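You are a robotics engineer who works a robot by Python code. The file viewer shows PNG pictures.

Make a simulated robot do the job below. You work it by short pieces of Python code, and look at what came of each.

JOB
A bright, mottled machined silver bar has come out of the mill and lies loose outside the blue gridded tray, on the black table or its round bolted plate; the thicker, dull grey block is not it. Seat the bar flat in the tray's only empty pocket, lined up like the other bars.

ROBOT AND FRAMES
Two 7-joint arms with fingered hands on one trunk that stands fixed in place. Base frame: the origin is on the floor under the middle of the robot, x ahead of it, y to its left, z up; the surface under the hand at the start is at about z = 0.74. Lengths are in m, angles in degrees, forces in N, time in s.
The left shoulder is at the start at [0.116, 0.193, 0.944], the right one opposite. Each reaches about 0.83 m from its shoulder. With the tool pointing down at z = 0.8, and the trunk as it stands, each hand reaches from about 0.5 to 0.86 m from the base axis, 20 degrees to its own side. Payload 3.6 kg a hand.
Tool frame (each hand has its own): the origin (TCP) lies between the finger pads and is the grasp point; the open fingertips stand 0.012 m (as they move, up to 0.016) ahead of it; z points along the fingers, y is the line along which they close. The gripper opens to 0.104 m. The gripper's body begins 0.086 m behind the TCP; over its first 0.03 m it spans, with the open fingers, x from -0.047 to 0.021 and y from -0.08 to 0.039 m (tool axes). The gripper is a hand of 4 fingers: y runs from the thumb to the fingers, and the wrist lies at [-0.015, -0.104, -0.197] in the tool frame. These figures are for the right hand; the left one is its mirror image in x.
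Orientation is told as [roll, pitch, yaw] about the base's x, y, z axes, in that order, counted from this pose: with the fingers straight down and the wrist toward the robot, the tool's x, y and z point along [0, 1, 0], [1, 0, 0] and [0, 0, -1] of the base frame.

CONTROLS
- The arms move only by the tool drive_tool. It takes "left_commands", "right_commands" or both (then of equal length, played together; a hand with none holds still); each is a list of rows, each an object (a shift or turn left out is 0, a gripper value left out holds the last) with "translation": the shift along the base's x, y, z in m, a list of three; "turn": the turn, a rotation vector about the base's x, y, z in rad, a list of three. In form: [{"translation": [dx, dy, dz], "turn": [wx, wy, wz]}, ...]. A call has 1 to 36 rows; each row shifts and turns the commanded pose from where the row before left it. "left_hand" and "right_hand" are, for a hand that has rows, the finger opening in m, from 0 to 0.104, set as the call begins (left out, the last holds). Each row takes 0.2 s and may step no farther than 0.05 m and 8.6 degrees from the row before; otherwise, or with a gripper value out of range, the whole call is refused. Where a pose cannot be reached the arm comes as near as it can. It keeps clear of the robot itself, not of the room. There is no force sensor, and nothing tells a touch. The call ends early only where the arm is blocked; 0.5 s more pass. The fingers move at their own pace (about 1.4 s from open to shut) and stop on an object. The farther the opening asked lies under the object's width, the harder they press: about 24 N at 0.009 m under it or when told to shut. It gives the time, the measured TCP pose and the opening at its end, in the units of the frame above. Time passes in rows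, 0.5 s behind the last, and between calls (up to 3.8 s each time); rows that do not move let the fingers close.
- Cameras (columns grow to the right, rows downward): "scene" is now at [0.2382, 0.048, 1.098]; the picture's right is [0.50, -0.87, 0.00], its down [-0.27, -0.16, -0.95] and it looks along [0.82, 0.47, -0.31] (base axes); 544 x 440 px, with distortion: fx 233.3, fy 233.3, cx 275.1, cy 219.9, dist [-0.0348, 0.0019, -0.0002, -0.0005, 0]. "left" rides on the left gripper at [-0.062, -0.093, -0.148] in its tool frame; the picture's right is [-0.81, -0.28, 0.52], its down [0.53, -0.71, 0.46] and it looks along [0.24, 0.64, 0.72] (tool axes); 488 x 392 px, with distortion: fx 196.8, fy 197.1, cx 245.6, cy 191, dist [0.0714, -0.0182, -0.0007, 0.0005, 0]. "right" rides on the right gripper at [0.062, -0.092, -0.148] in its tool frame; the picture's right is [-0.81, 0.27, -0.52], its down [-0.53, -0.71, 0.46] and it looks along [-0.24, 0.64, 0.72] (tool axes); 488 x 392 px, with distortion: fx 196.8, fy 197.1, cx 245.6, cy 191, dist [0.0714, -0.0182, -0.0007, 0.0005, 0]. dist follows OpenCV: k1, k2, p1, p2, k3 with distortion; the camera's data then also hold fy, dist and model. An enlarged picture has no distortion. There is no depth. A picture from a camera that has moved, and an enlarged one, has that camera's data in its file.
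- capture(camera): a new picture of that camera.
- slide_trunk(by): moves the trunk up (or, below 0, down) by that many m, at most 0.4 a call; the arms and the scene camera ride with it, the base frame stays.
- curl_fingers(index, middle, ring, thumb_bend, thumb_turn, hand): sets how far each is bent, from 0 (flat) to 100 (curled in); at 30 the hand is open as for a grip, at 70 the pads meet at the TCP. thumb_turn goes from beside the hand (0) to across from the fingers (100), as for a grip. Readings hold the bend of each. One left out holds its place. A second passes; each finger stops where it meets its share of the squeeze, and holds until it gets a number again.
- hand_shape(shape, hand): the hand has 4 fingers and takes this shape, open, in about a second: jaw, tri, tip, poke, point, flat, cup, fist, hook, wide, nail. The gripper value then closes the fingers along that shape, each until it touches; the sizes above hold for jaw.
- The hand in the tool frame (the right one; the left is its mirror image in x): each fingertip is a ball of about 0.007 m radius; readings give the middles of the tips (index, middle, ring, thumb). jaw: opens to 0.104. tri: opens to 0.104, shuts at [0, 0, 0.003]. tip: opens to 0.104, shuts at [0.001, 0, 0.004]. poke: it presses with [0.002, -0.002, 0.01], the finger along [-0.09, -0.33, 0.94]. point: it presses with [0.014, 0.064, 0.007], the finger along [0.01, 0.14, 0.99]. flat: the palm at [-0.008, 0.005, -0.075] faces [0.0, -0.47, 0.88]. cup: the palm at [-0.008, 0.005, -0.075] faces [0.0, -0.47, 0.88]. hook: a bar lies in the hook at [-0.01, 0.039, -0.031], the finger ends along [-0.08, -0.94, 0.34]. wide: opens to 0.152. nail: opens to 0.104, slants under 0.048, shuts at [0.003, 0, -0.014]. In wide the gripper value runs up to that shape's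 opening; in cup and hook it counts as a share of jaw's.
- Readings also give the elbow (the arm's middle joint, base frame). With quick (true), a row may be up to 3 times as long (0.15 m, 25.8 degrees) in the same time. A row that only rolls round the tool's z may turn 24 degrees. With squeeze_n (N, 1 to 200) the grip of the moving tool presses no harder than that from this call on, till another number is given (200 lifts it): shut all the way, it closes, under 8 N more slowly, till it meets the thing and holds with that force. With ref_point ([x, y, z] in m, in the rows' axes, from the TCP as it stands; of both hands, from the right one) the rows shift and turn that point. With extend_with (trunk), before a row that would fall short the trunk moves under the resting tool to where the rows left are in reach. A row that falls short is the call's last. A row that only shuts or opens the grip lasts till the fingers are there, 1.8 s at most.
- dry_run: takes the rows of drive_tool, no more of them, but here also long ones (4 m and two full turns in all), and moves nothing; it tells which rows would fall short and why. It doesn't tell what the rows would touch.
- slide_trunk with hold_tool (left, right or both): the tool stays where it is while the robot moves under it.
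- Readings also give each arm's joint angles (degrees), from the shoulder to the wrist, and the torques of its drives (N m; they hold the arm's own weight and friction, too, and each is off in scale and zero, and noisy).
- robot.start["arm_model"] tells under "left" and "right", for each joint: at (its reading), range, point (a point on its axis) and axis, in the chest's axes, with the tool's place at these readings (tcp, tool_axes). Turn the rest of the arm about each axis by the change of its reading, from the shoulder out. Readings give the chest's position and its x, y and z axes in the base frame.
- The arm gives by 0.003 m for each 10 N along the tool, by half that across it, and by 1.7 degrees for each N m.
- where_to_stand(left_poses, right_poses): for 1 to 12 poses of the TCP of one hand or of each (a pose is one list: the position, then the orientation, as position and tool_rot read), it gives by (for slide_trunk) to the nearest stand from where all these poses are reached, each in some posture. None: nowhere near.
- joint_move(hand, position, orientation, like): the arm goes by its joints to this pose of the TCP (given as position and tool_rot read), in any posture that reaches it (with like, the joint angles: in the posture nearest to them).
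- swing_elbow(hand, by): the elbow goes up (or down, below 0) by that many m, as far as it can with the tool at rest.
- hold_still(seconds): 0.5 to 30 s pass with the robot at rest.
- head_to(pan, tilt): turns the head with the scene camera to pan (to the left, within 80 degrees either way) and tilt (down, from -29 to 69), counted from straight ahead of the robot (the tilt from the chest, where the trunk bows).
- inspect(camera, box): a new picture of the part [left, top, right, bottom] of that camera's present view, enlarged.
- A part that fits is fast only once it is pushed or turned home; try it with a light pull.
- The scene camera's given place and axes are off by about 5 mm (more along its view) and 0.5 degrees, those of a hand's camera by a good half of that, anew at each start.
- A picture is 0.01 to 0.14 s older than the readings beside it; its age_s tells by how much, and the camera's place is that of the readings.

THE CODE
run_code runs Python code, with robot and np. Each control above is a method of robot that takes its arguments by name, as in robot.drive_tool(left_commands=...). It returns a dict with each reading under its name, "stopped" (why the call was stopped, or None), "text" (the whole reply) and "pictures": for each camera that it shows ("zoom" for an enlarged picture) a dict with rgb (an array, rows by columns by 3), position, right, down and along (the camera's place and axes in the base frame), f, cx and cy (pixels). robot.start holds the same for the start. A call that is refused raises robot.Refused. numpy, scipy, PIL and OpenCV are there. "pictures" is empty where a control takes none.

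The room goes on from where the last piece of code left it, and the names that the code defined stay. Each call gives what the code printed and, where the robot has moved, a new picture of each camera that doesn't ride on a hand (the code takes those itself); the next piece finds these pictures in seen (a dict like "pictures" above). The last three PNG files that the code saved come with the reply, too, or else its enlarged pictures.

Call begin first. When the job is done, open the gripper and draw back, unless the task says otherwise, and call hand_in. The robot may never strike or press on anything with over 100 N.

Request:
begin()

```text
The code runs in /workdir/runs/start0.
clock: 0.0
left_position: [0.3792, 0.357, 1.028]
left_tool_rot: [0.0, 0.0, 0.0]
left_opening: 0.1037
left_shape: jaw
left_bend: [30.0, 30.0, 30.0, 30.0, 97.0]
left_fingertips: [[-0.0061, 0.0583, 0.0037], [0.0113, 0.0586, 0.0042], [0.0281, 0.0602, -0.0007], [-0.0011, -0.0597, 0.0025]]
left_joint angles: [39.2, 97.1, 59.9, 115.7, 104.6, -106.3, 33.3]
left_joint torques: [3.83, 11.41, 5.1, -2.75, -0.4, 0.57, 0.12]
left_elbow: [0.1339, 0.4991, 1.0055]
right_position: [0.5865, 0.0745, 0.9881]
right_tool_rot: [0.1, -0.1, 0.1]
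right_opening: 0.1037
right_shape: jaw
right_bend: [30.0, 30.0, 30.0, 30.0, 97.0]
right_fingertips: [[0.0053, 0.0579, 0.0027], [-0.0113, 0.0582, 0.004], [-0.0284, 0.0594, 0.0001], [0.0005, -0.0591, 0.0023]]
right_joint angles: [156.5, 6.0, -78.8, 77.0, -103.3, 97.0, -110.9]
right_joint torques: [10.66, 4.4, 3.36, -0.97, -0.48, -0.3, -0.12]
right_elbow: [0.3981, -0.1984, 1.0846]
trunk travel left (down, up): [-0.175, 0.361]
chest position: [0.1005, 0.0006, 0.9561]
chest axes: [[0.756, -0.0002, -0.6546], [0.0002, 1.0, 0.0], [0.6546, -0.0001, 0.756]]
head pan, tilt: [29.8, 18.3]
at 0 s; pictures: scene
```

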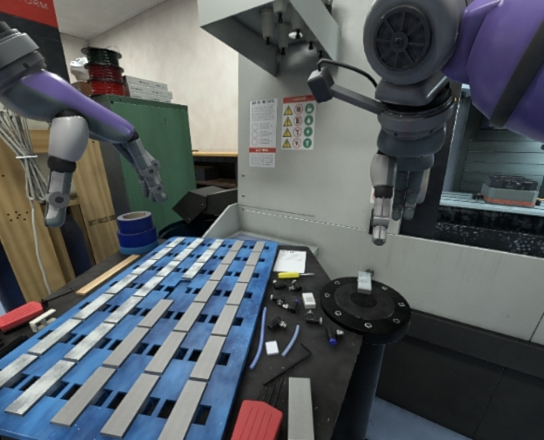

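```python
from PIL import Image
import json
print(robot.start.keys())
s=robot.start['pictures']['scene']
print({k:v for k,v in s.items() if k!='rgb'})
print(robot.start['arm_model'])
def save(p,name,scale=1):
    im=Image.fromarray(p['rgb'])
    if scale!=1: im=im.resize((int(im.width*scale),int(im.height*scale)),Image.LANCZOS)
    im.save(name)
save(s,'scene0.png',2)
l=robot.capture(camera='left')['pictures']['left']; save(l,'l0.png',2)
r=robot.capture(camera='right')['pictures']['right']; save(r,'r0.png',2)
print({k:v for k,v in l.items() if k!='rgb'})
```

```text
dict_keys(['stopped', 'text', 'clock', 'left_position', 'left_tool_rot', 'left_opening', 'left_shape', 'left_bend', 'left_fingertips', 'left_joint angles', 'left_joint torques', 'left_elbow', 'right_position', 'right_tool_rot', 'right_opening', 'right_shape', 'right_bend', 'right_fingertips', 'right_joint angles', 'right_joint torques', 'right_elbow', 'trunk travel left (down, up)', 'chest position', 'chest axes', 'head pan, tilt', 'pictures', 'arm_model'])
{'position': array([0.2382, 0.048 , 1.098 ]), 'right': array([ 0.496 , -0.8683,  0.    ]), 'down': array([-0.273 , -0.156 , -0.9493]), 'along': array([ 0.8243,  0.4709, -0.3144]), 'f': 233.3, 'cx': 275.1, 'cy': 219.9, 'fy': 233.3, 'dist': array([-0.0348,  0.0019, -0.0002, -0.0005,  0.    ]), 'model': 'radial', 'age_s': 0.031}
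{'left': {'at': [39.21, 97.09, 59.94, 115.72, 104.61, -106.27, 33.27], 'range': [[-66.0, 170.0], [-23.0, 147.0], [-147.0, 147.0], [2.0, 144.0], [-164.0, 164.0], [-115.0, 115.0], [-172.0, 172.0]], 'point': [[0.02, 0.1246, 0.0], [0.02, 0.1926, 0.0], [0.0127, 0.2855, 0.009], [-0.0089, 0.4991, 0.0585], [-0.0226, 0.4753, 0.1512], [-0.0433, 0.3721, 0.3163], [0.0105, 0.3721, 0.3048]], 'axis': [[0.0, -1.0, 0.0], [0.7748, 0.0, 0.6322], [0.0781, -0.9923, -0.0957], [0.9848, 0.0618, 0.162], [0.1056, 0.5269, -0.8433], [-0.1153, -0.8358, -0.5367], [-0.9777, 0.0002, 0.2099]], 'slides': [False, False, False, False, False, False, False], 'tcp': [0.1648, 0.357, 0.2355], 'tool_axes': [[0.0003, 1.0, 0.0004], [0.756, -0.0005, 0.6545], [0.6545, 0.0002, -0.756]]}, 'right': {'at': [156.52, 6.01, -78.79, 76.97, -103.34, 97.01, -110.95], 'range': [[-66.0, 170.0], [-23.0, 147.0], [-147.0, 147.0], [2.0, 144.0], [-164.0, 164.0], [-115.0, 115.0], [-172.0, 172.0]], 'point': [[0.02, -0.1246, 0.0], [0.02, -0.1926, 0.0], [0.0571, -0.2024, 0.0854], [0.1396, -0.1968, 0.2896], [0.1477, -0.1208, 0.3488], [0.1389, 0.0607, 0.4218], [0.1927, 0.0607, 0.4102]], 'axis': [[0.0, -1.0, 0.0], [0.9172, 0.0, -0.3984], [0.3962, -0.1047, 0.9122], [-0.9078, -0.1934, 0.3721], [-0.0446, 0.9268, 0.373], [-0.1962, 0.3579, -0.9129], [0.9777, -0.0001, -0.2102]], 'slides': [False, False, False, False, False, False, False], 'tcp': [0.347, 0.0757, 0.341], 'tool_axes': [[0.0002, 1.0, 0.0004], [0.7562, -0.0004, 0.6543], [0.6543, 0.0002, -0.7562]]}}
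{'position': array([0.288 , 0.2943, 1.1774]), 'right': array([-0.2748, -0.8106, -0.5171]), 'down': array([-0.7128,  0.5328, -0.4562]), 'along': array([ 0.6453,  0.2433, -0.7241]), 'f': 196.8, 'cx': 245.6, 'cy': 191.0, 'fy': 197.1, 'dist': array([ 0.0714, -0.0182, -0.0007,  0.0005,  0.    ]), 'model': 'radial', 'age_s': 0.019}
at 0 s; pictures: scene0.png, l0.png, r0.png
```

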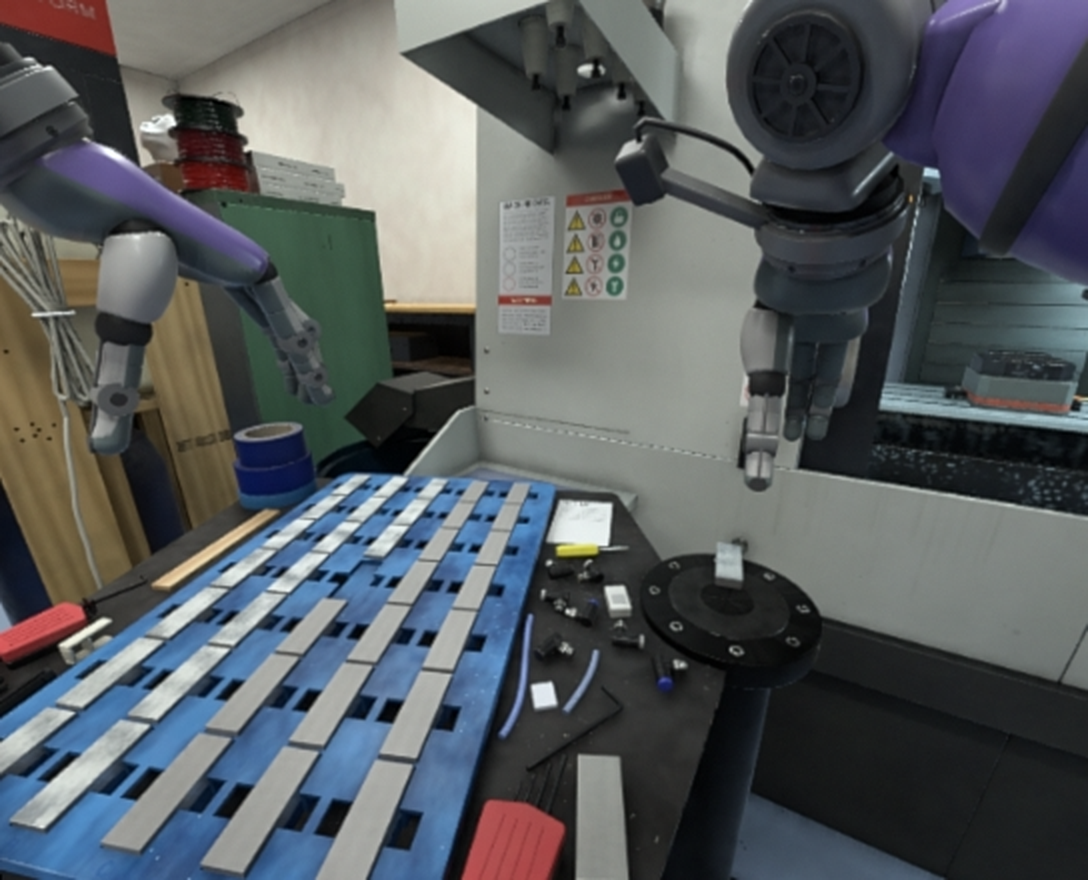

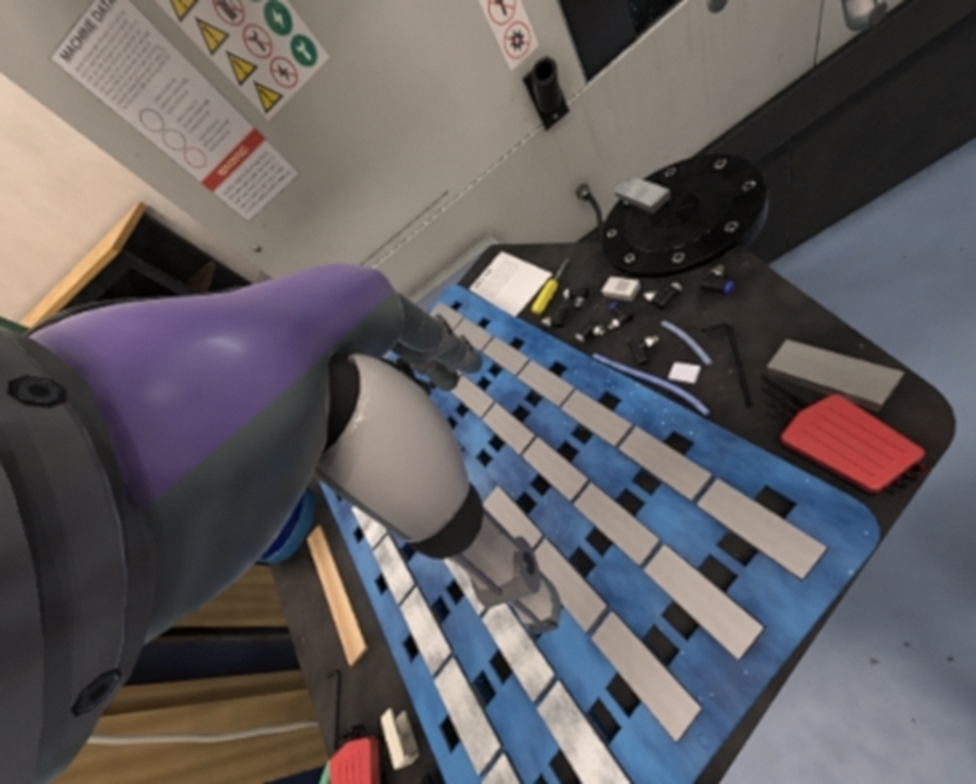

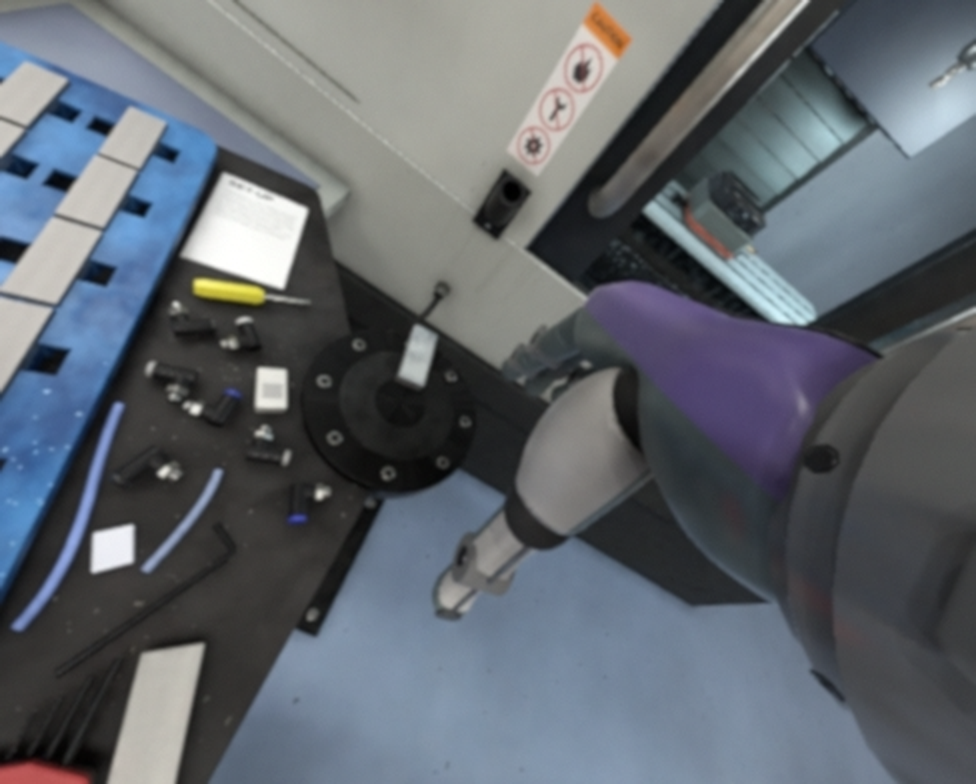

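```python
import cv2
def zoom(cam,box,name):
    p=robot.inspect(camera=cam,box=box)['pictures']['zoom']; save(p,name); return p
z1=zoom('scene',[325,250,415,325],'z1.png')
z2=zoom('scene',[130,235,250,330],'z2.png')
z3=zoom('right',[160,140,250,220],'z3.png')
for z in (z1,z2,z3): print(z['rgb'].shape,{k:v for k,v in z.items() if k!='rgb'})
```

```text
(442, 544, 3) {'position': array([0.2382, 0.048 , 1.098 ]), 'right': array([ 0.496 , -0.8683,  0.    ]), 'down': array([-0.273 , -0.156 , -0.9493]), 'along': array([ 0.8243,  0.4709, -0.3144]), 'f': 1334.5, 'cx': -279.9, 'cy': -172.5, 'age_s': 0.031}
(442, 544, 3) {'position': array([0.2382, 0.048 , 1.098 ]), 'right': array([ 0.496 , -0.8683,  0.    ]), 'down': array([-0.273 , -0.156 , -0.9493]), 'along': array([ 0.8243,  0.4709, -0.3144]), 'f': 1032.3, 'cx': 655.2, 'cy': -61.4, 'age_s': 0.031}
(392, 488, 3) {'position': array([0.4945, 0.1358, 1.1371]), 'right': array([ 0.2748, -0.8112,  0.5162]), 'down': array([-0.7129, -0.5322, -0.4567]), 'along': array([ 0.6452, -0.2425, -0.7245]), 'f': 968.7, 'cx': 441.1, 'cy': 249.3, 'age_s': 0.034}
at 0 s; pictures: z1.png, z2.png, z3.png
```

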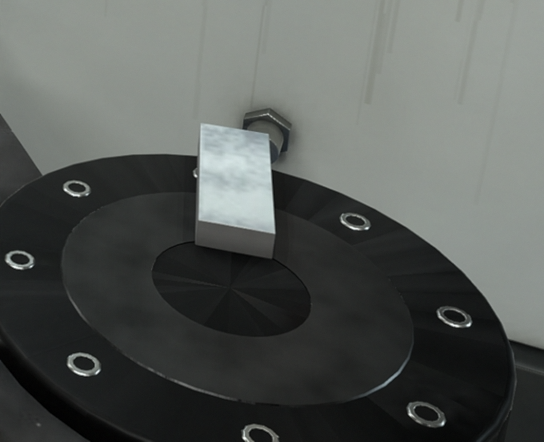

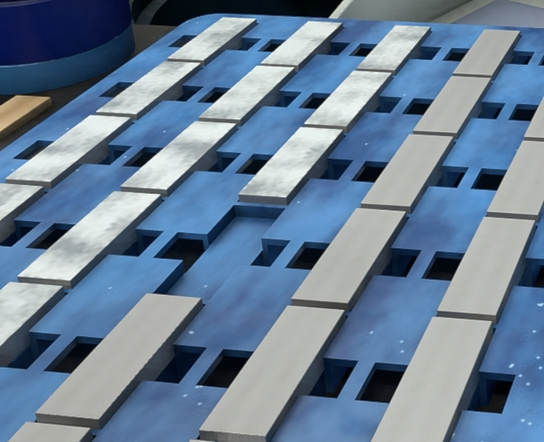

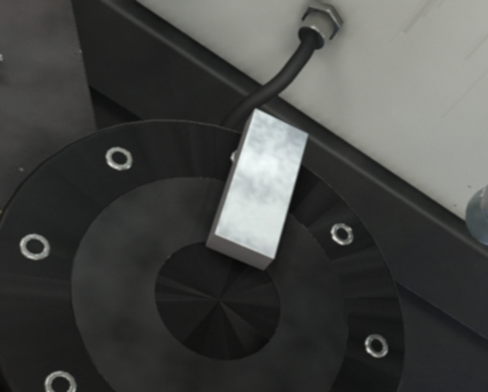

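```python
def ray(p,u,v):
    if 'dist' in p:
        K=np.array([[p['f'],0,p['cx']],[0,p['fy'],p['cy']],[0,0,1]])
        x,y=cv2.undistortPoints(np.array([[[u,v]]],float),K,np.array(p['dist'],float))[0,0]
    else:
        x,y=(u-p['cx'])/p['f'],(v-p['cy'])/p['f']
    d=np.array(p['along'])+x*np.array(p['right'])+y*np.array(p['down'])
    return np.array(p['position']),d/np.linalg.norm(d)
def tri(*obs):
    A=np.zeros((3,3));b=np.zeros(3);R=[]
    for p,u,v in obs:
        o,d=ray(p,u,v);M=np.eye(3)-np.outer(d,d);A+=M;b+=M@o;R.append((o,M))
    X=np.linalg.solve(A,b)
    return X,[round(float(np.linalg.norm(M@(X-o))),4) for o,M in R]
def onz(p,u,v,z):
    o,d=ray(p,u,v);return o+d*(z-o[2])/d[2]
def proj(p,X):
    X=np.atleast_2d(X)-np.array(p['position'])
    c=np.stack([X@np.array(p['right']),X@np.array(p['down']),X@np.array(p['along'])],1)
    if 'dist' in p:
        K=np.array([[p['f'],0,p['cx']],[0,p['fy'],p['cy']],[0,0,1]])
        return cv2.projectPoints(c,np.zeros(3),np.zeros(3),K,np.array(p['dist'],float))[0][:,0]
    return np.stack([p['cx']+p['f']*c[:,0]/c[:,2],p['cy']+p['f']*c[:,1]/c[:,2]],1)
np.set_printoptions(precision=4,suppress=True)
a=[(201,123),(270,134),(276,234),(197,220)]
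b=[(256,109),(308,133),(274,258),(214,233)]
P=[]
for i in range(4):
    X,e=tri((z1,*a[i]),(z3,*b[i]));P.append(X);print(X,e)
P=np.array(P)
for i in range(4): print(np.linalg.norm(P[i]-P[(i+1)%4]))
print(tri((z1,196,245),(z3,206,245)), tri((z1,273,258),(z3,267,271)))
z4=zoom('left',[290,70,400,150],'z4.png')
z5=zoom('left',[220,200,420,380],'z5.png')
z6=zoom('scene',[0,290,180,440],'z6.png')
```

```text
[0.8402 0.1288 0.7621] [0.002, 0.002]
[0.8482 0.0992 0.7606] [0.0026, 0.0026]
[0.7687 0.0843 0.7593] [0.0019, 0.0019]
[0.7622 0.1148 0.7597] [0.0016, 0.0016]
0.03065027478325393
0.08087950900470417
0.03112981367698879
0.07930507224124747
(array([0.763 , 0.1142, 0.7469]), [0.0018, 0.0018]) (array([0.7674, 0.0835, 0.7486]), [0.0014, 0.0014])
at 0 s; pictures: z4.png, z5.png, z6.png
```

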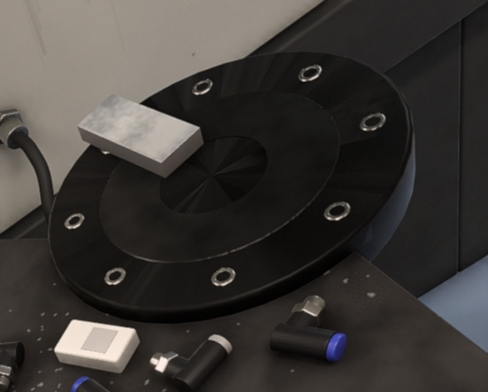

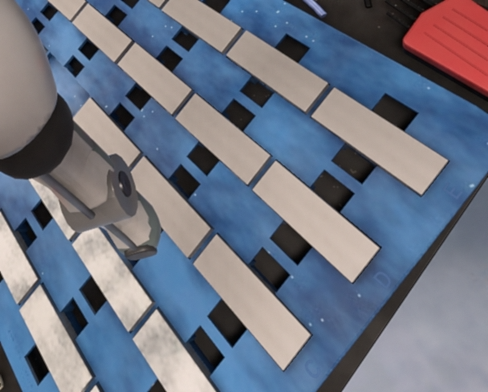

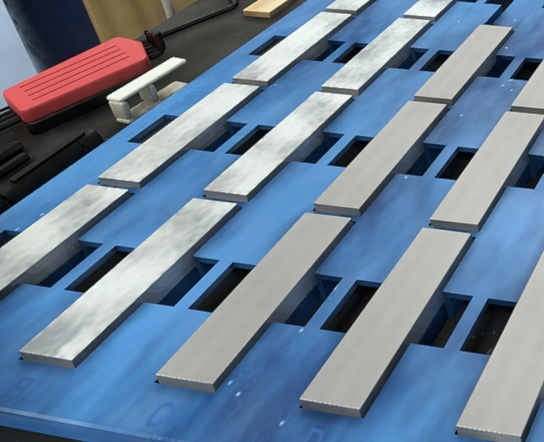

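```python
a=[(156,374),(214,385),(353,219),(304,212)]
b=[(283,371),(311,335),(217,234),(194,264)]
for nm,a,b in [('C',a,b),('D',[(300,398),(362,409),(473,233),(422,226)],[(352,283),(381,248),(276,161),(253,190)])]:
    Q=[]
    for i in range(4):
        X,e=tri((z6,*a[i]),(z5,*b[i]));Q.append(X);print(nm,X,e)
    Q=np.array(Q)
    print([round(np.linalg.norm(Q[i]-Q[(i+1)%4]),4) for i in range(4)])
for i,c in enumerate([(78,126),(112,95),(200,127),(162,164)]):
    print(tri((z1,*[(201,123),(270,134),(276,234),(197,220)][i]),(z3,*[(256,109),(308,133),(274,258),(214,233)][i]),(z4,*c)))
for z in (0.76,0.77):
  print(z)
  for uv in [(147,293),(201,298),(239,194),(288,198),(235,205),(284,208)]:
    print(uv,onz(z2,*uv,z))
```

```text
C [0.2575 0.4025 0.7533] [0.0004, 0.0004]
C [0.2697 0.3737 0.7525] [0.0001, 0.0001]
C [0.3477 0.4076 0.7508] [0.0002, 0.0002]
C [0.3345 0.4351 0.7537] [0.0002, 0.0002]
[np.float64(0.0313), np.float64(0.085), np.float64(0.0306), np.float64(0.0836)]
D [0.2874 0.331  0.7546] [0.0003, 0.0003]
D [0.2993 0.3014 0.7552] [0.0004, 0.0004]
D [0.3774 0.3352 0.7528] [0.0004, 0.0004]
D [0.3646 0.3632 0.7551] [0.0007, 0.0007]
[np.float64(0.0319), np.float64(0.0852), np.float64(0.0309), np.float64(0.0836)]
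(array([0.8492, 0.1305, 0.7578]), [0.0025, 0.0044, 0.0049])
(array([0.857 , 0.1005, 0.7564]), [0.003, 0.0046, 0.0047])
(array([0.7734, 0.0852, 0.7581]), [0.0026, 0.0039, 0.0049])
(array([0.7668, 0.1159, 0.758 ]), [0.0021, 0.0033, 0.0042])
0.76
(147, 293) [0.495 0.494 0.76 ]
(201, 298) [0.506  0.4666 0.76  ]
(239, 194) [0.5808 0.5295 0.76  ]
(288, 198) [0.5923 0.5007 0.76  ]
(235, 205) [0.5717 0.5218 0.76  ]
(284, 208) [0.5838 0.4944 0.76  ]
0.77
(147, 293) [0.4874 0.4808 0.77  ]
(201, 298) [0.4981 0.4542 0.77  ]
(239, 194) [0.5707 0.5152 0.77  ]
(288, 198) [0.5818 0.4873 0.77  ]
(235, 205) [0.5618 0.5078 0.77  ]
(284, 208) [0.5735 0.4812 0.77  ]
at 0 s; pictures: none, as the robot has not moved
```

```python
for yaw in (-79.5,100.5):
    print(yaw, robot.where_to_stand(left_poses=[[0.808,0.107,0.757,0,0,yaw],[0.808,0.107,0.85,0,0,yaw],[0.548,0.505,0.755,0,0,yaw+13],[0.548,0.505,0.85,0,0,yaw+13]])['text'])
    print(robot.where_to_stand(left_poses=[[0.808,0.107,0.757,0,0,yaw]])['text'])
    print(robot.where_to_stand(left_poses=[[0.548,0.505,0.755,0,0,yaw+13]])['text'])
    print('R',robot.where_to_stand(right_poses=[[0.808,0.107,0.757,0,0,yaw]])['text'])
    print('R',robot.where_to_stand(right_poses=[[0.548,0.505,0.755,0,0,yaw+13]])['text'])
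r=robot.head_to(pan=50,tilt=35)
print(r['text'])
```

```text
-79.5 by: None
by: None
by: -0.1
R by: None
R by: None
100.5 by: None
by: None
by: -0.1
R by: None
R by: None
clock: 1.2
left_position: [0.3791, 0.3571, 1.028]
left_tool_rot: [0.0, 0.0, 0.0]
left_opening: 0.1037
left_shape: jaw
left_bend: [30.0, 30.0, 30.0, 30.0, 97.0]
left_fingertips: [[-0.0061, 0.0583, 0.0037], [0.0113, 0.0586, 0.0042], [0.0281, 0.0602, -0.0007], [-0.0011, -0.0597, 0.0025]]
left_joint angles: [39.2, 97.1, 59.9, 115.7, 104.6, -106.3, 33.3]
left_joint torques: [3.79, 11.33, 5.27, -2.73, -0.4, 0.58, 0.14]
left_elbow: [0.1339, 0.4991, 1.0055]
right_position: [0.5865, 0.0746, 0.9881]
right_tool_rot: [0.1, -0.1, 0.1]
right_opening: 0.1037
right_shape: jaw
right_bend: [30.0, 30.0, 30.0, 30.0, 97.0]
right_fingertips: [[0.0053, 0.0579, 0.0027], [-0.0113, 0.0582, 0.004], [-0.0284, 0.0594, 0.0001], [0.0005, -0.0591, 0.0023]]
right_joint angles: [156.5, 6.0, -78.8, 77.0, -103.3, 97.0, -110.9]
right_joint torques: [10.74, 4.58, 3.24, -0.88, -0.49, -0.32, -0.11]
right_elbow: [0.3981, -0.1984, 1.0846]
trunk travel left (down, up): [-0.175, 0.361]
chest position: [0.1005, 0.0006, 0.9561]
chest axes: [[0.756, 0.0, -0.6546], [0.0, 1.0, 0.0], [0.6546, 0.0, 0.756]]
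head pan, tilt: [50.0, 35.1]
at 1 s; pictures: scene
```

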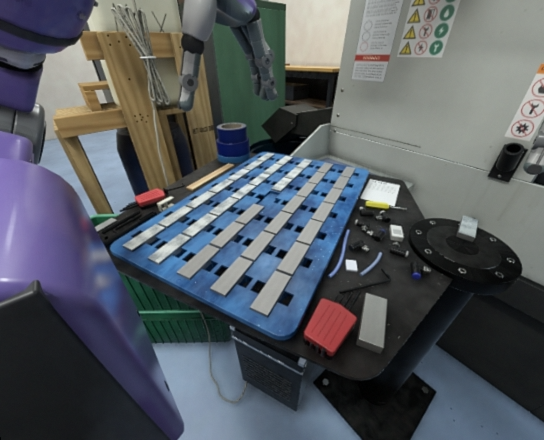

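```python
S1=seen['scene']
for roll in (10,20,30,40,50):
    a=robot.where_to_stand(left_poses=[[0.808,0.107,0.757,roll,0,-79.5],[0.808,0.107,0.82,roll,0,-79.5]])['text']
    b=robot.where_to_stand(left_poses=[[0.548,0.505,0.755,roll,0,-66.5],[0.548,0.505,0.82,roll,0,-66.5]])['text']
    c=robot.where_to_stand(right_poses=[[0.808,0.107,0.757,-roll,0,100.5],[0.808,0.107,0.82,-roll,0,100.5]])['text']
    d=robot.where_to_stand(left_poses=[[0.808,0.107,0.757,-roll,0,100.5],[0.808,0.107,0.82,-roll,0,100.5]])['text']
    print(roll,a,b,'R',c,'Lflip',d)
print(robot.where_to_stand(left_poses=[[0.808,0.107,0.757,0,0,10.5]])['text'])
print(robot.where_to_stand(right_poses=[[0.808,0.107,0.757,0,0,10.5]])['text'])
z7=zoom('scene',[240,170,310,226],'z7.png')
z8=zoom('scene',[440,200,500,250],'z8.png')
```

```text
10 by: None by: 0.0 R by: None Lflip by: None
20 by: None by: 0.0 R by: None Lflip by: None
30 by: None by: 0.0 R by: None Lflip by: None
40 by: -0.1 by: 0.0 R by: None Lflip by: None
50 by: -0.1 by: 0.0 R by: None Lflip by: None
by: None
by: None
at 1 s; pictures: scene, z7.png, z8.png
```

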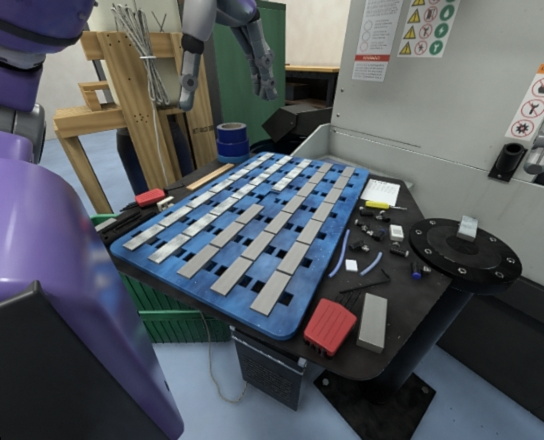

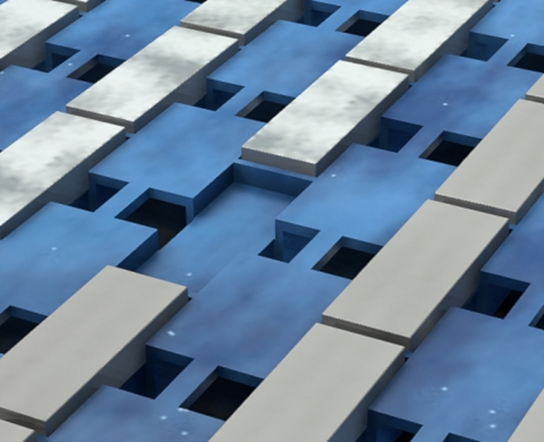

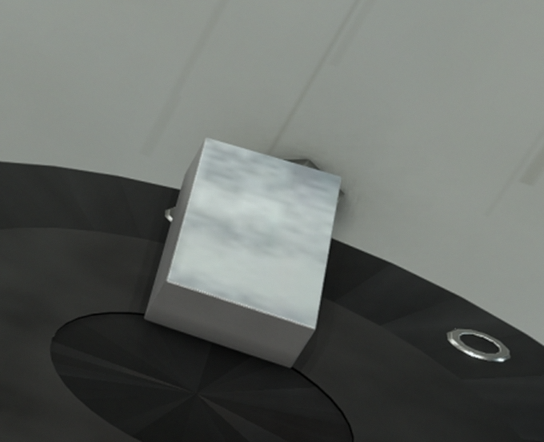

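```python
r0=robot.capture(camera='right')['pictures']['right']
print('gland',tri((z1,268,125),(z3,323,18),(z4,3,128)))
print('tube top',tri((S1,514,149),(r0,256,95),(l,272,35)))
print('tube base',tri((S1,495,180),(r0,248,118),(l,275,63)))
print('sticker',tri((S1,528,95),(r0,299,3)), tri((S1,520,129),(r0,267,72),(l,258,20)))
print('plate ctr',tri((z1,231,288),(z3,217,299),(z4,212,174)))
print('tape',tri((s,134,215),(S1,231,125)))
for roll in (25,30,35,40):
  for pitch in (-20,-10,0,10,20):
    print(roll,pitch,robot.where_to_stand(left_poses=[[0.812,0.107,0.755,roll,pitch,-79.5],[0.80,0.107,0.80,roll,pitch,-79.5]])['text'],end='; ')
  print()
```

```text
gland (array([1.0903, 0.1235, 0.6302]), [0.0064, 0.0076, 0.0065])
tube top (array([1.0244, 0.1191, 0.8913]), [0.0065, 0.0071, 0.0051])
tube base (array([1.0981, 0.1171, 0.7812]), [0.0061, 0.0204, 0.0152])
sticker (array([1.518 , 0.1712, 0.9916]), [0.0169, 0.0169]) (array([1.0814, 0.129 , 0.9295]), [0.0039, 0.007, 0.0051])
plate ctr (array([0.7448, 0.0974, 0.7458]), [0.003, 0.0039, 0.005])
tape (array([0.6157, 0.7718, 0.8878]), [0.0019, 0.0019])
25 -20 by: None; 25 -10 by: None; 25 0 by: None; 25 10 by: None; 25 20 by: None; 
30 -20 by: -0.1; 30 -10 by: -0.1; 30 0 by: -0.1; 30 10 by: None; 30 20 by: None; 
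35 -20 by: -0.1; 35 -10 by: -0.1; 35 0 by: -0.1; 35 10 by: -0.1; 35 20 by: None; 
40 -20 by: -0.1; 40 -10 by: -0.1; 40 0 by: -0.1; 40 10 by: -0.1; 40 20 by: -0.1;
at 1 s; pictures: scene
```

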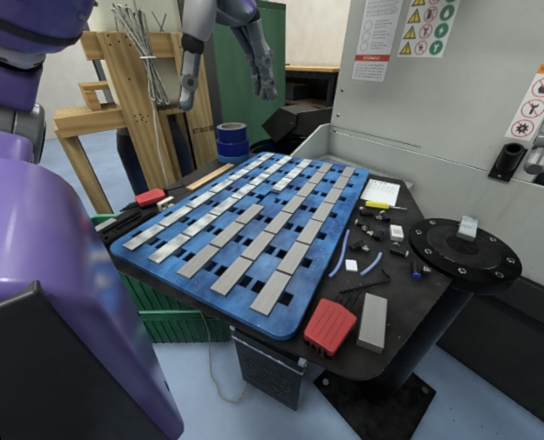

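```python
for uv in [(112,262),(200,306),(290,358),(340,376),(372,380),(395,365),(450,280),(95,220)]:
    print(uv,onz(S1,*uv,0.73))
print('grey block',[onz(S1,*uv,0.75) for uv in [(365,292),(387,297),(384,347),(358,340)]])
print('red',onz(S1,330,325,0.75))
from scipy.spatial.transform import Rotation as Rot
R0=np.array([[0,1,0],[1,0,0],[0,0,-1.]]).T
def Rof(rpy): return Rot.from_euler('xyz',rpy,degrees=True).as_matrix()@R0
def rpyof(R): return Rot.from_matrix(R@R0.T).as_euler('xyz',degrees=True)
st={}
def upd(r):
    for k,v in r.items():
        if k not in('text','pictures'): st[k]=v
    return r
upd(r)
def rows_to(hand,pos,rpy=None,step=0.03,astep=6,frm=None):
    p0=np.array(st[hand+'_position']) if frm is None else np.array(frm[0]);Ra=Rof(st[hand+'_tool_rot'] if frm is None else frm[1])
    Rb=Ra if rpy is None else Rof(rpy)
    rv=Rot.from_matrix(Rb@Ra.T).as_rotvec();d=np.array(pos)-p0
    n=int(max(1,np.ceil(np.linalg.norm(d)/step),np.ceil(np.degrees(np.linalg.norm(rv))/astep)))
    return [{'translation':(d/n).tolist(),'turn':(rv/n).tolist()} for _ in range(n)]
def show(hand):
    print(hand,st[hand+'_position'],st[hand+'_tool_rot'],'open',st[hand+'_opening'],'q',st[hand+'_joint angles'],'elbow',st[hand+'_elbow'],'stopped',st['stopped'])
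print(robot.dry_run(right_commands=rows_to('right',[0.55,-0.22,1.0],[0,0,45]))['text'])
print(robot.dry_run(left_commands=rows_to('left',[0.53,0.50,0.88],[30,0,-66.5]))['text'])
```

```text
(112, 262) [0.1719 0.5407 0.73  ]
(200, 306) [0.2669 0.3297 0.73  ]
(290, 358) [0.3259 0.1723 0.73  ]
(340, 376) [0.3604 0.113  0.73  ]
(372, 380) [0.3881 0.0827 0.73  ]
(395, 365) [0.4283 0.0722 0.73  ]
(450, 280) [0.6504 0.0772 0.73  ]
(95, 220) [0.1668 0.7402 0.73  ]
grey block [array([0.4863, 0.1622, 0.75  ]), array([0.5052, 0.1329, 0.75  ]), array([0.4261, 0.0935, 0.75  ]), array([0.4075, 0.1225, 0.75  ])]
red [0.3955 0.1624 0.75  ]
right hand would fall short: row 10 (row 10: joint 7 at its end (1 is at the shoulder); short by 0.026 m and 4.0 degrees; another posture of the arm reaches the last pose; with extend_with the robot looks for a place from which the rows are in reach)
right fingertips at the last pose, as now bent (base frame): [[0.587, -0.174, 0.997], [0.6, -0.186, 0.996], [0.612, -0.198, 1.0], [0.508, -0.261, 0.998]]
every row is in reach
left fingertips at the last pose, as now bent (base frame): [[0.55, 0.445, 0.874], [0.564, 0.451, 0.881], [0.576, 0.455, 0.893], [0.508, 0.555, 0.877]]
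at 1 s; pictures: scene
```

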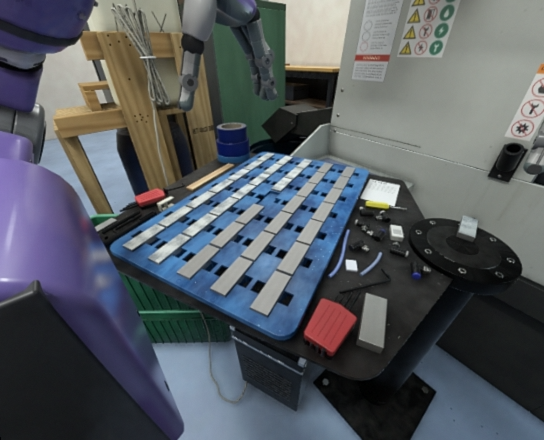

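```python
def go(hand,pos,rpy=None,step=0.03,astep=6,check=True,**kw):
    rows=rows_to(hand,pos,rpy,step,astep)
    if check:
        t=robot.dry_run(**{hand+'_commands':rows[:36]})['text']
        if 'every row is in reach' not in t:
            print('NOT MOVED:',t);return None
    for i in range(0,len(rows),36):
        r=upd(robot.drive_tool(**{hand+'_commands':rows[i:i+36]},**kw))
        if r['stopped']: break
    show(hand);return r
go('right',[0.53,-0.22,1.02],[0,0,15])
r=go('left',[0.53,0.50,0.88],[30,0,-66.5])
print(r['pictures'].keys())
l1=robot.capture(camera='left')['pictures']['left'];save(l1,'l1.png',2)
```

```text
right [0.5279, -0.2204, 1.0216] [-0.2, 0.1, 14.7] open 0.1036 q [154.7, 55.7, -66.5, 101.8, -87.9, 98.3, -146.6] elbow [0.2936, -0.4361, 1.0347] stopped None
left [0.5294, 0.5002, 0.8804] [30.2, 0.1, -66.5] open 0.1037 q [25.8, 90.6, 36.2, 84.1, 116.4, -73.7, -81.5] elbow [0.1431, 0.5044, 0.9555] stopped None
dict_keys([])
at 7 s; pictures: scene, l1.png
```

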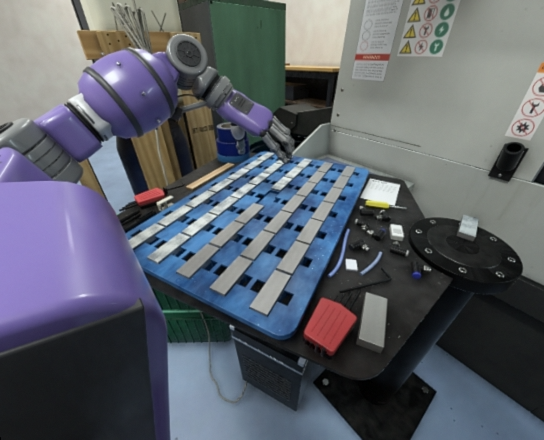

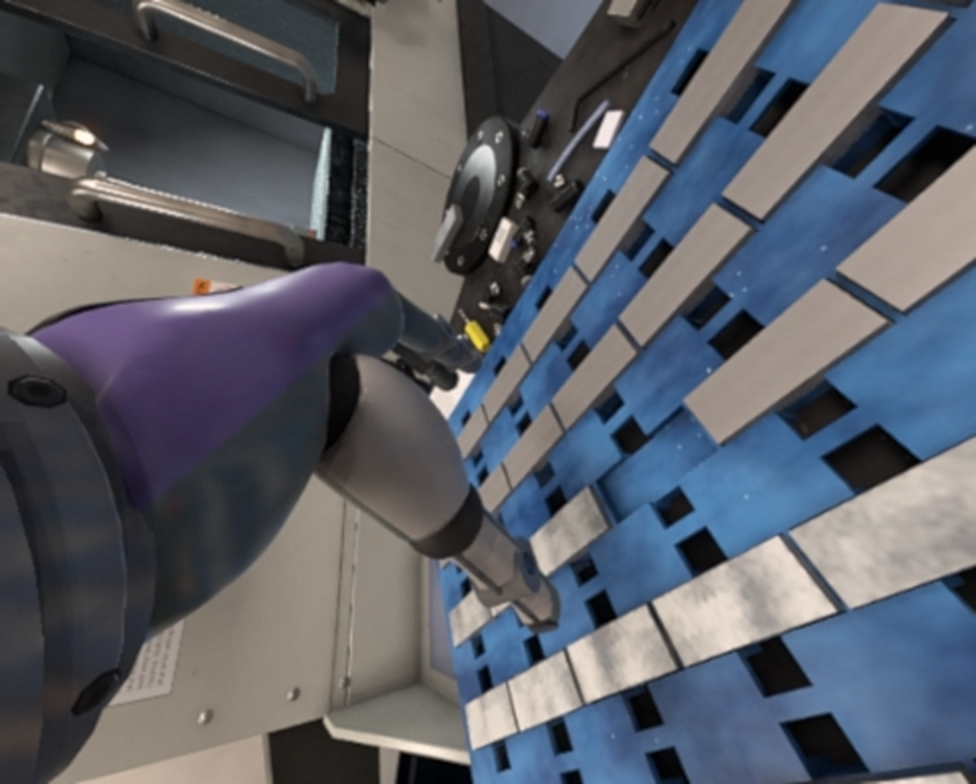

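```python
views={}
def zoom_at(cam,X,half,name,keep=True):
    p=robot.capture(camera=cam)['pictures'][cam]
    u,v=proj(p,X)[0];H,W=p['rgb'].shape[:2]
    hw=half;hh=half*H/W
    u=min(max(u,hw),W-hw);v=min(max(v,hh),H-hh)
    z=robot.inspect(camera=cam,box=[int(u-hw),int(v-hh),int(u+hw),int(v+hh)])['pictures']['zoom']
    z['tool']=(st.get(cam+'_position'),st.get(cam+'_tool_rot'))
    views[name]=z;save(z,name+'.png',2);return z
PK=np.array([0.548,0.505,0.75])
zoom_at('left',PK,60,'p1')
r=go('left',[0.63,0.445,0.84],[10,0,-66.5])
if r:
    l2=robot.capture(camera='left')['pictures']['left'];save(l2,'l2.png',2);print(l2['position'])
    zoom_at('left',PK,70,'p2')
```

```text
left [0.6327, 0.4458, 0.8362] [9.7, -0.1, -66.7] open 0.1037 q [-19.8, 127.3, 44.6, 43.5, 154.0, -77.2, -91.3] elbow [0.3034, 0.4264, 1.0284] stopped None
[0.5166 0.4964 0.9737]
at 8 s; pictures: scene, p1.png, l2.png, p2.png
```

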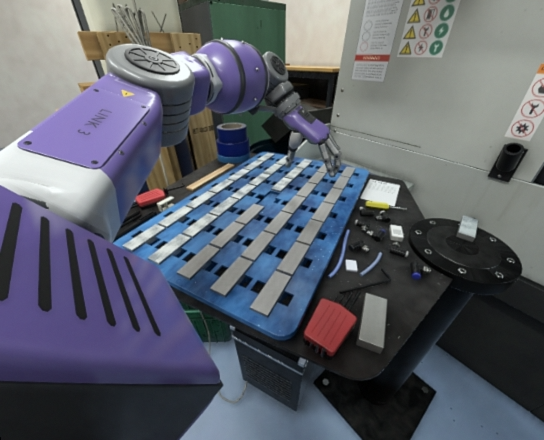

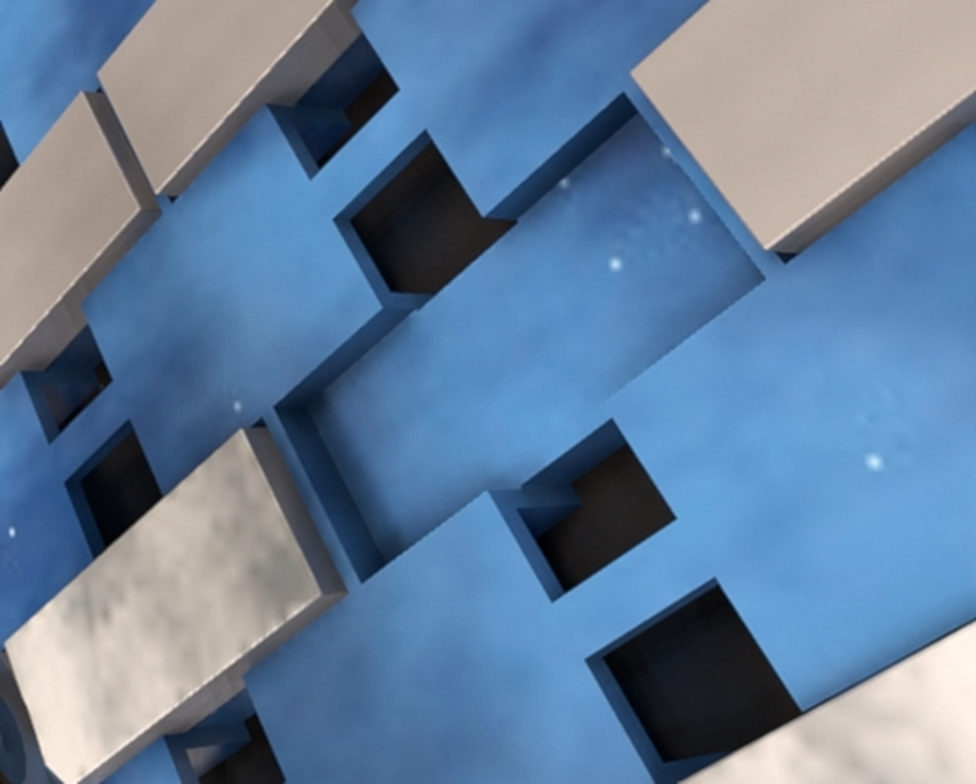

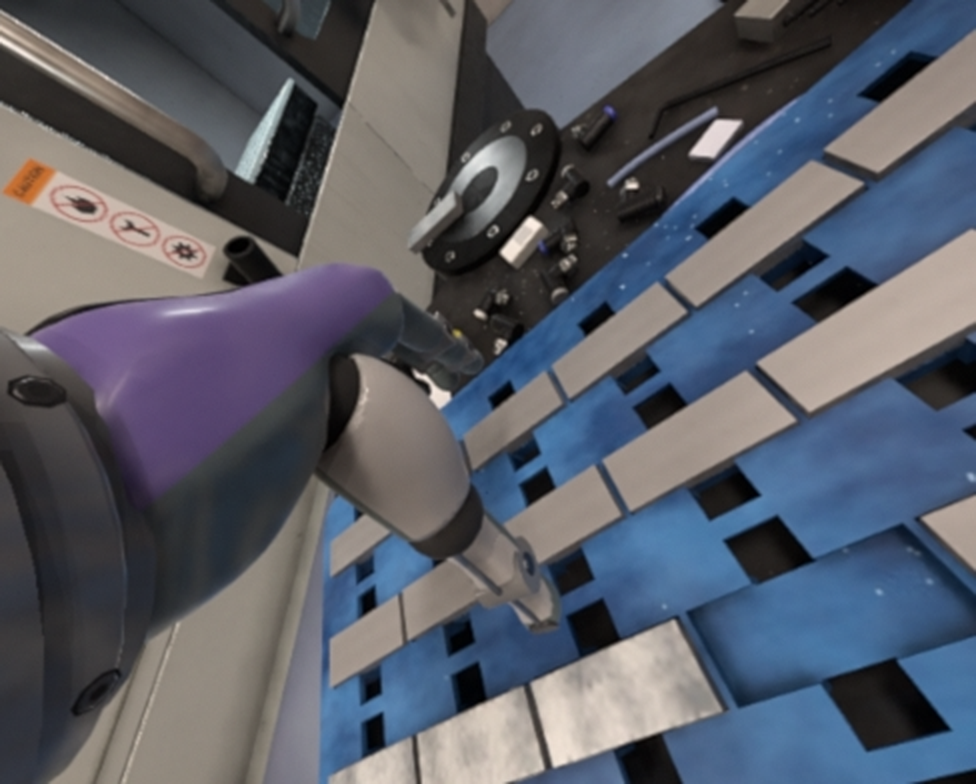

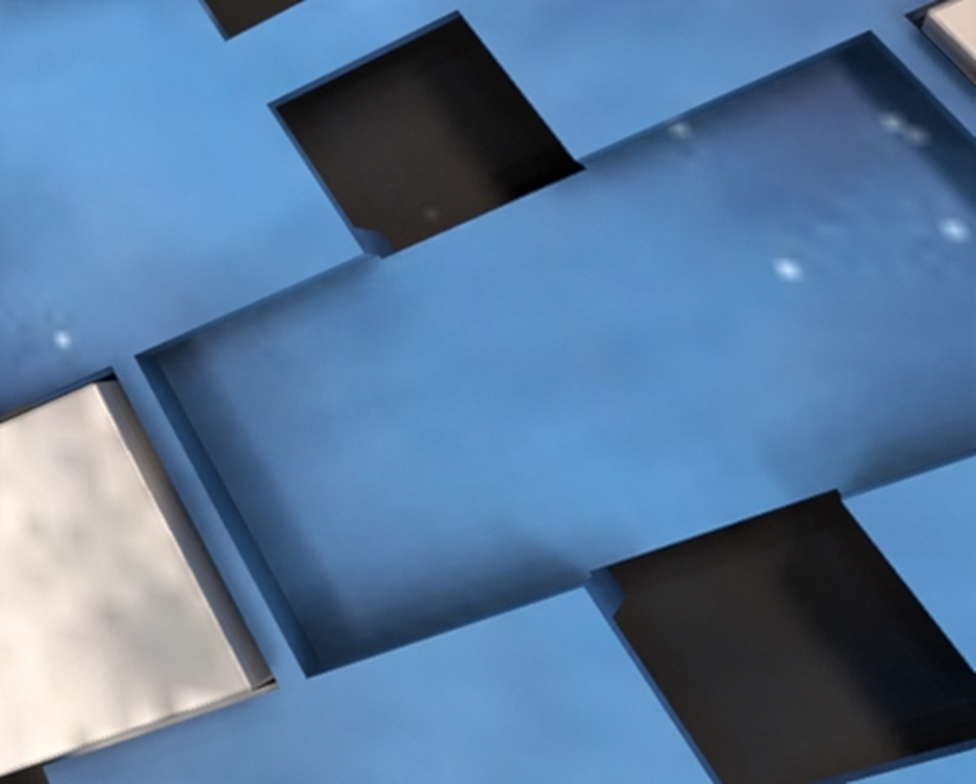

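```python
def settle(t=0.6):
    return upd(robot.hold_still(seconds=t))
settle();show('left')
zoom_at('left',PK,70,'p2b')
r=go('left',[0.56,0.44,0.83],[10,0,-66.5]);settle();show('left')
zoom_at('left',PK,62,'p3')
r=go('left',[0.50,0.52,0.82],[15,0,-30]);settle();show('left')
zoom_at('left',PK,62,'p4')
```

```text
left [0.6325, 0.4463, 0.8366] [10.0, -0.1, -66.7] open 0.1037 q [-19.5, 127.1, 44.4, 43.9, 153.8, -76.8, -91.1] elbow [0.3054, 0.4283, 1.0267] stopped None
left [0.5571, 0.4376, 0.8331] [9.8, 0.0, -66.2] open 0.1037 q [-1.3, 108.6, 41.4, 74.0, 136.7, -71.4, -77.9] elbow [0.2116, 0.4851, 1.0148] stopped None
left [0.557, 0.4377, 0.8331] [9.6, 0.1, -66.2] open 0.1037 q [-1.5, 108.8, 41.4, 73.7, 136.9, -71.6, -78.0] elbow [0.2146, 0.482, 1.0152] stopped None
left [0.5015, 0.5217, 0.8194] [15.2, -0.2, -30.0] open 0.1037 q [13.1, 82.0, 48.6, 94.4, 92.6, -71.9, -36.6] elbow [0.1251, 0.5067, 0.9148] stopped None
left [0.5017, 0.5214, 0.8193] [15.2, 0.0, -30.0] open 0.1037 q [13.1, 82.1, 48.5, 94.3, 92.7, -72.0, -36.7] elbow [0.1218, 0.5038, 0.9171] stopped None
at 13 s; pictures: scene, p2b.png, p3.png, p4.png
```

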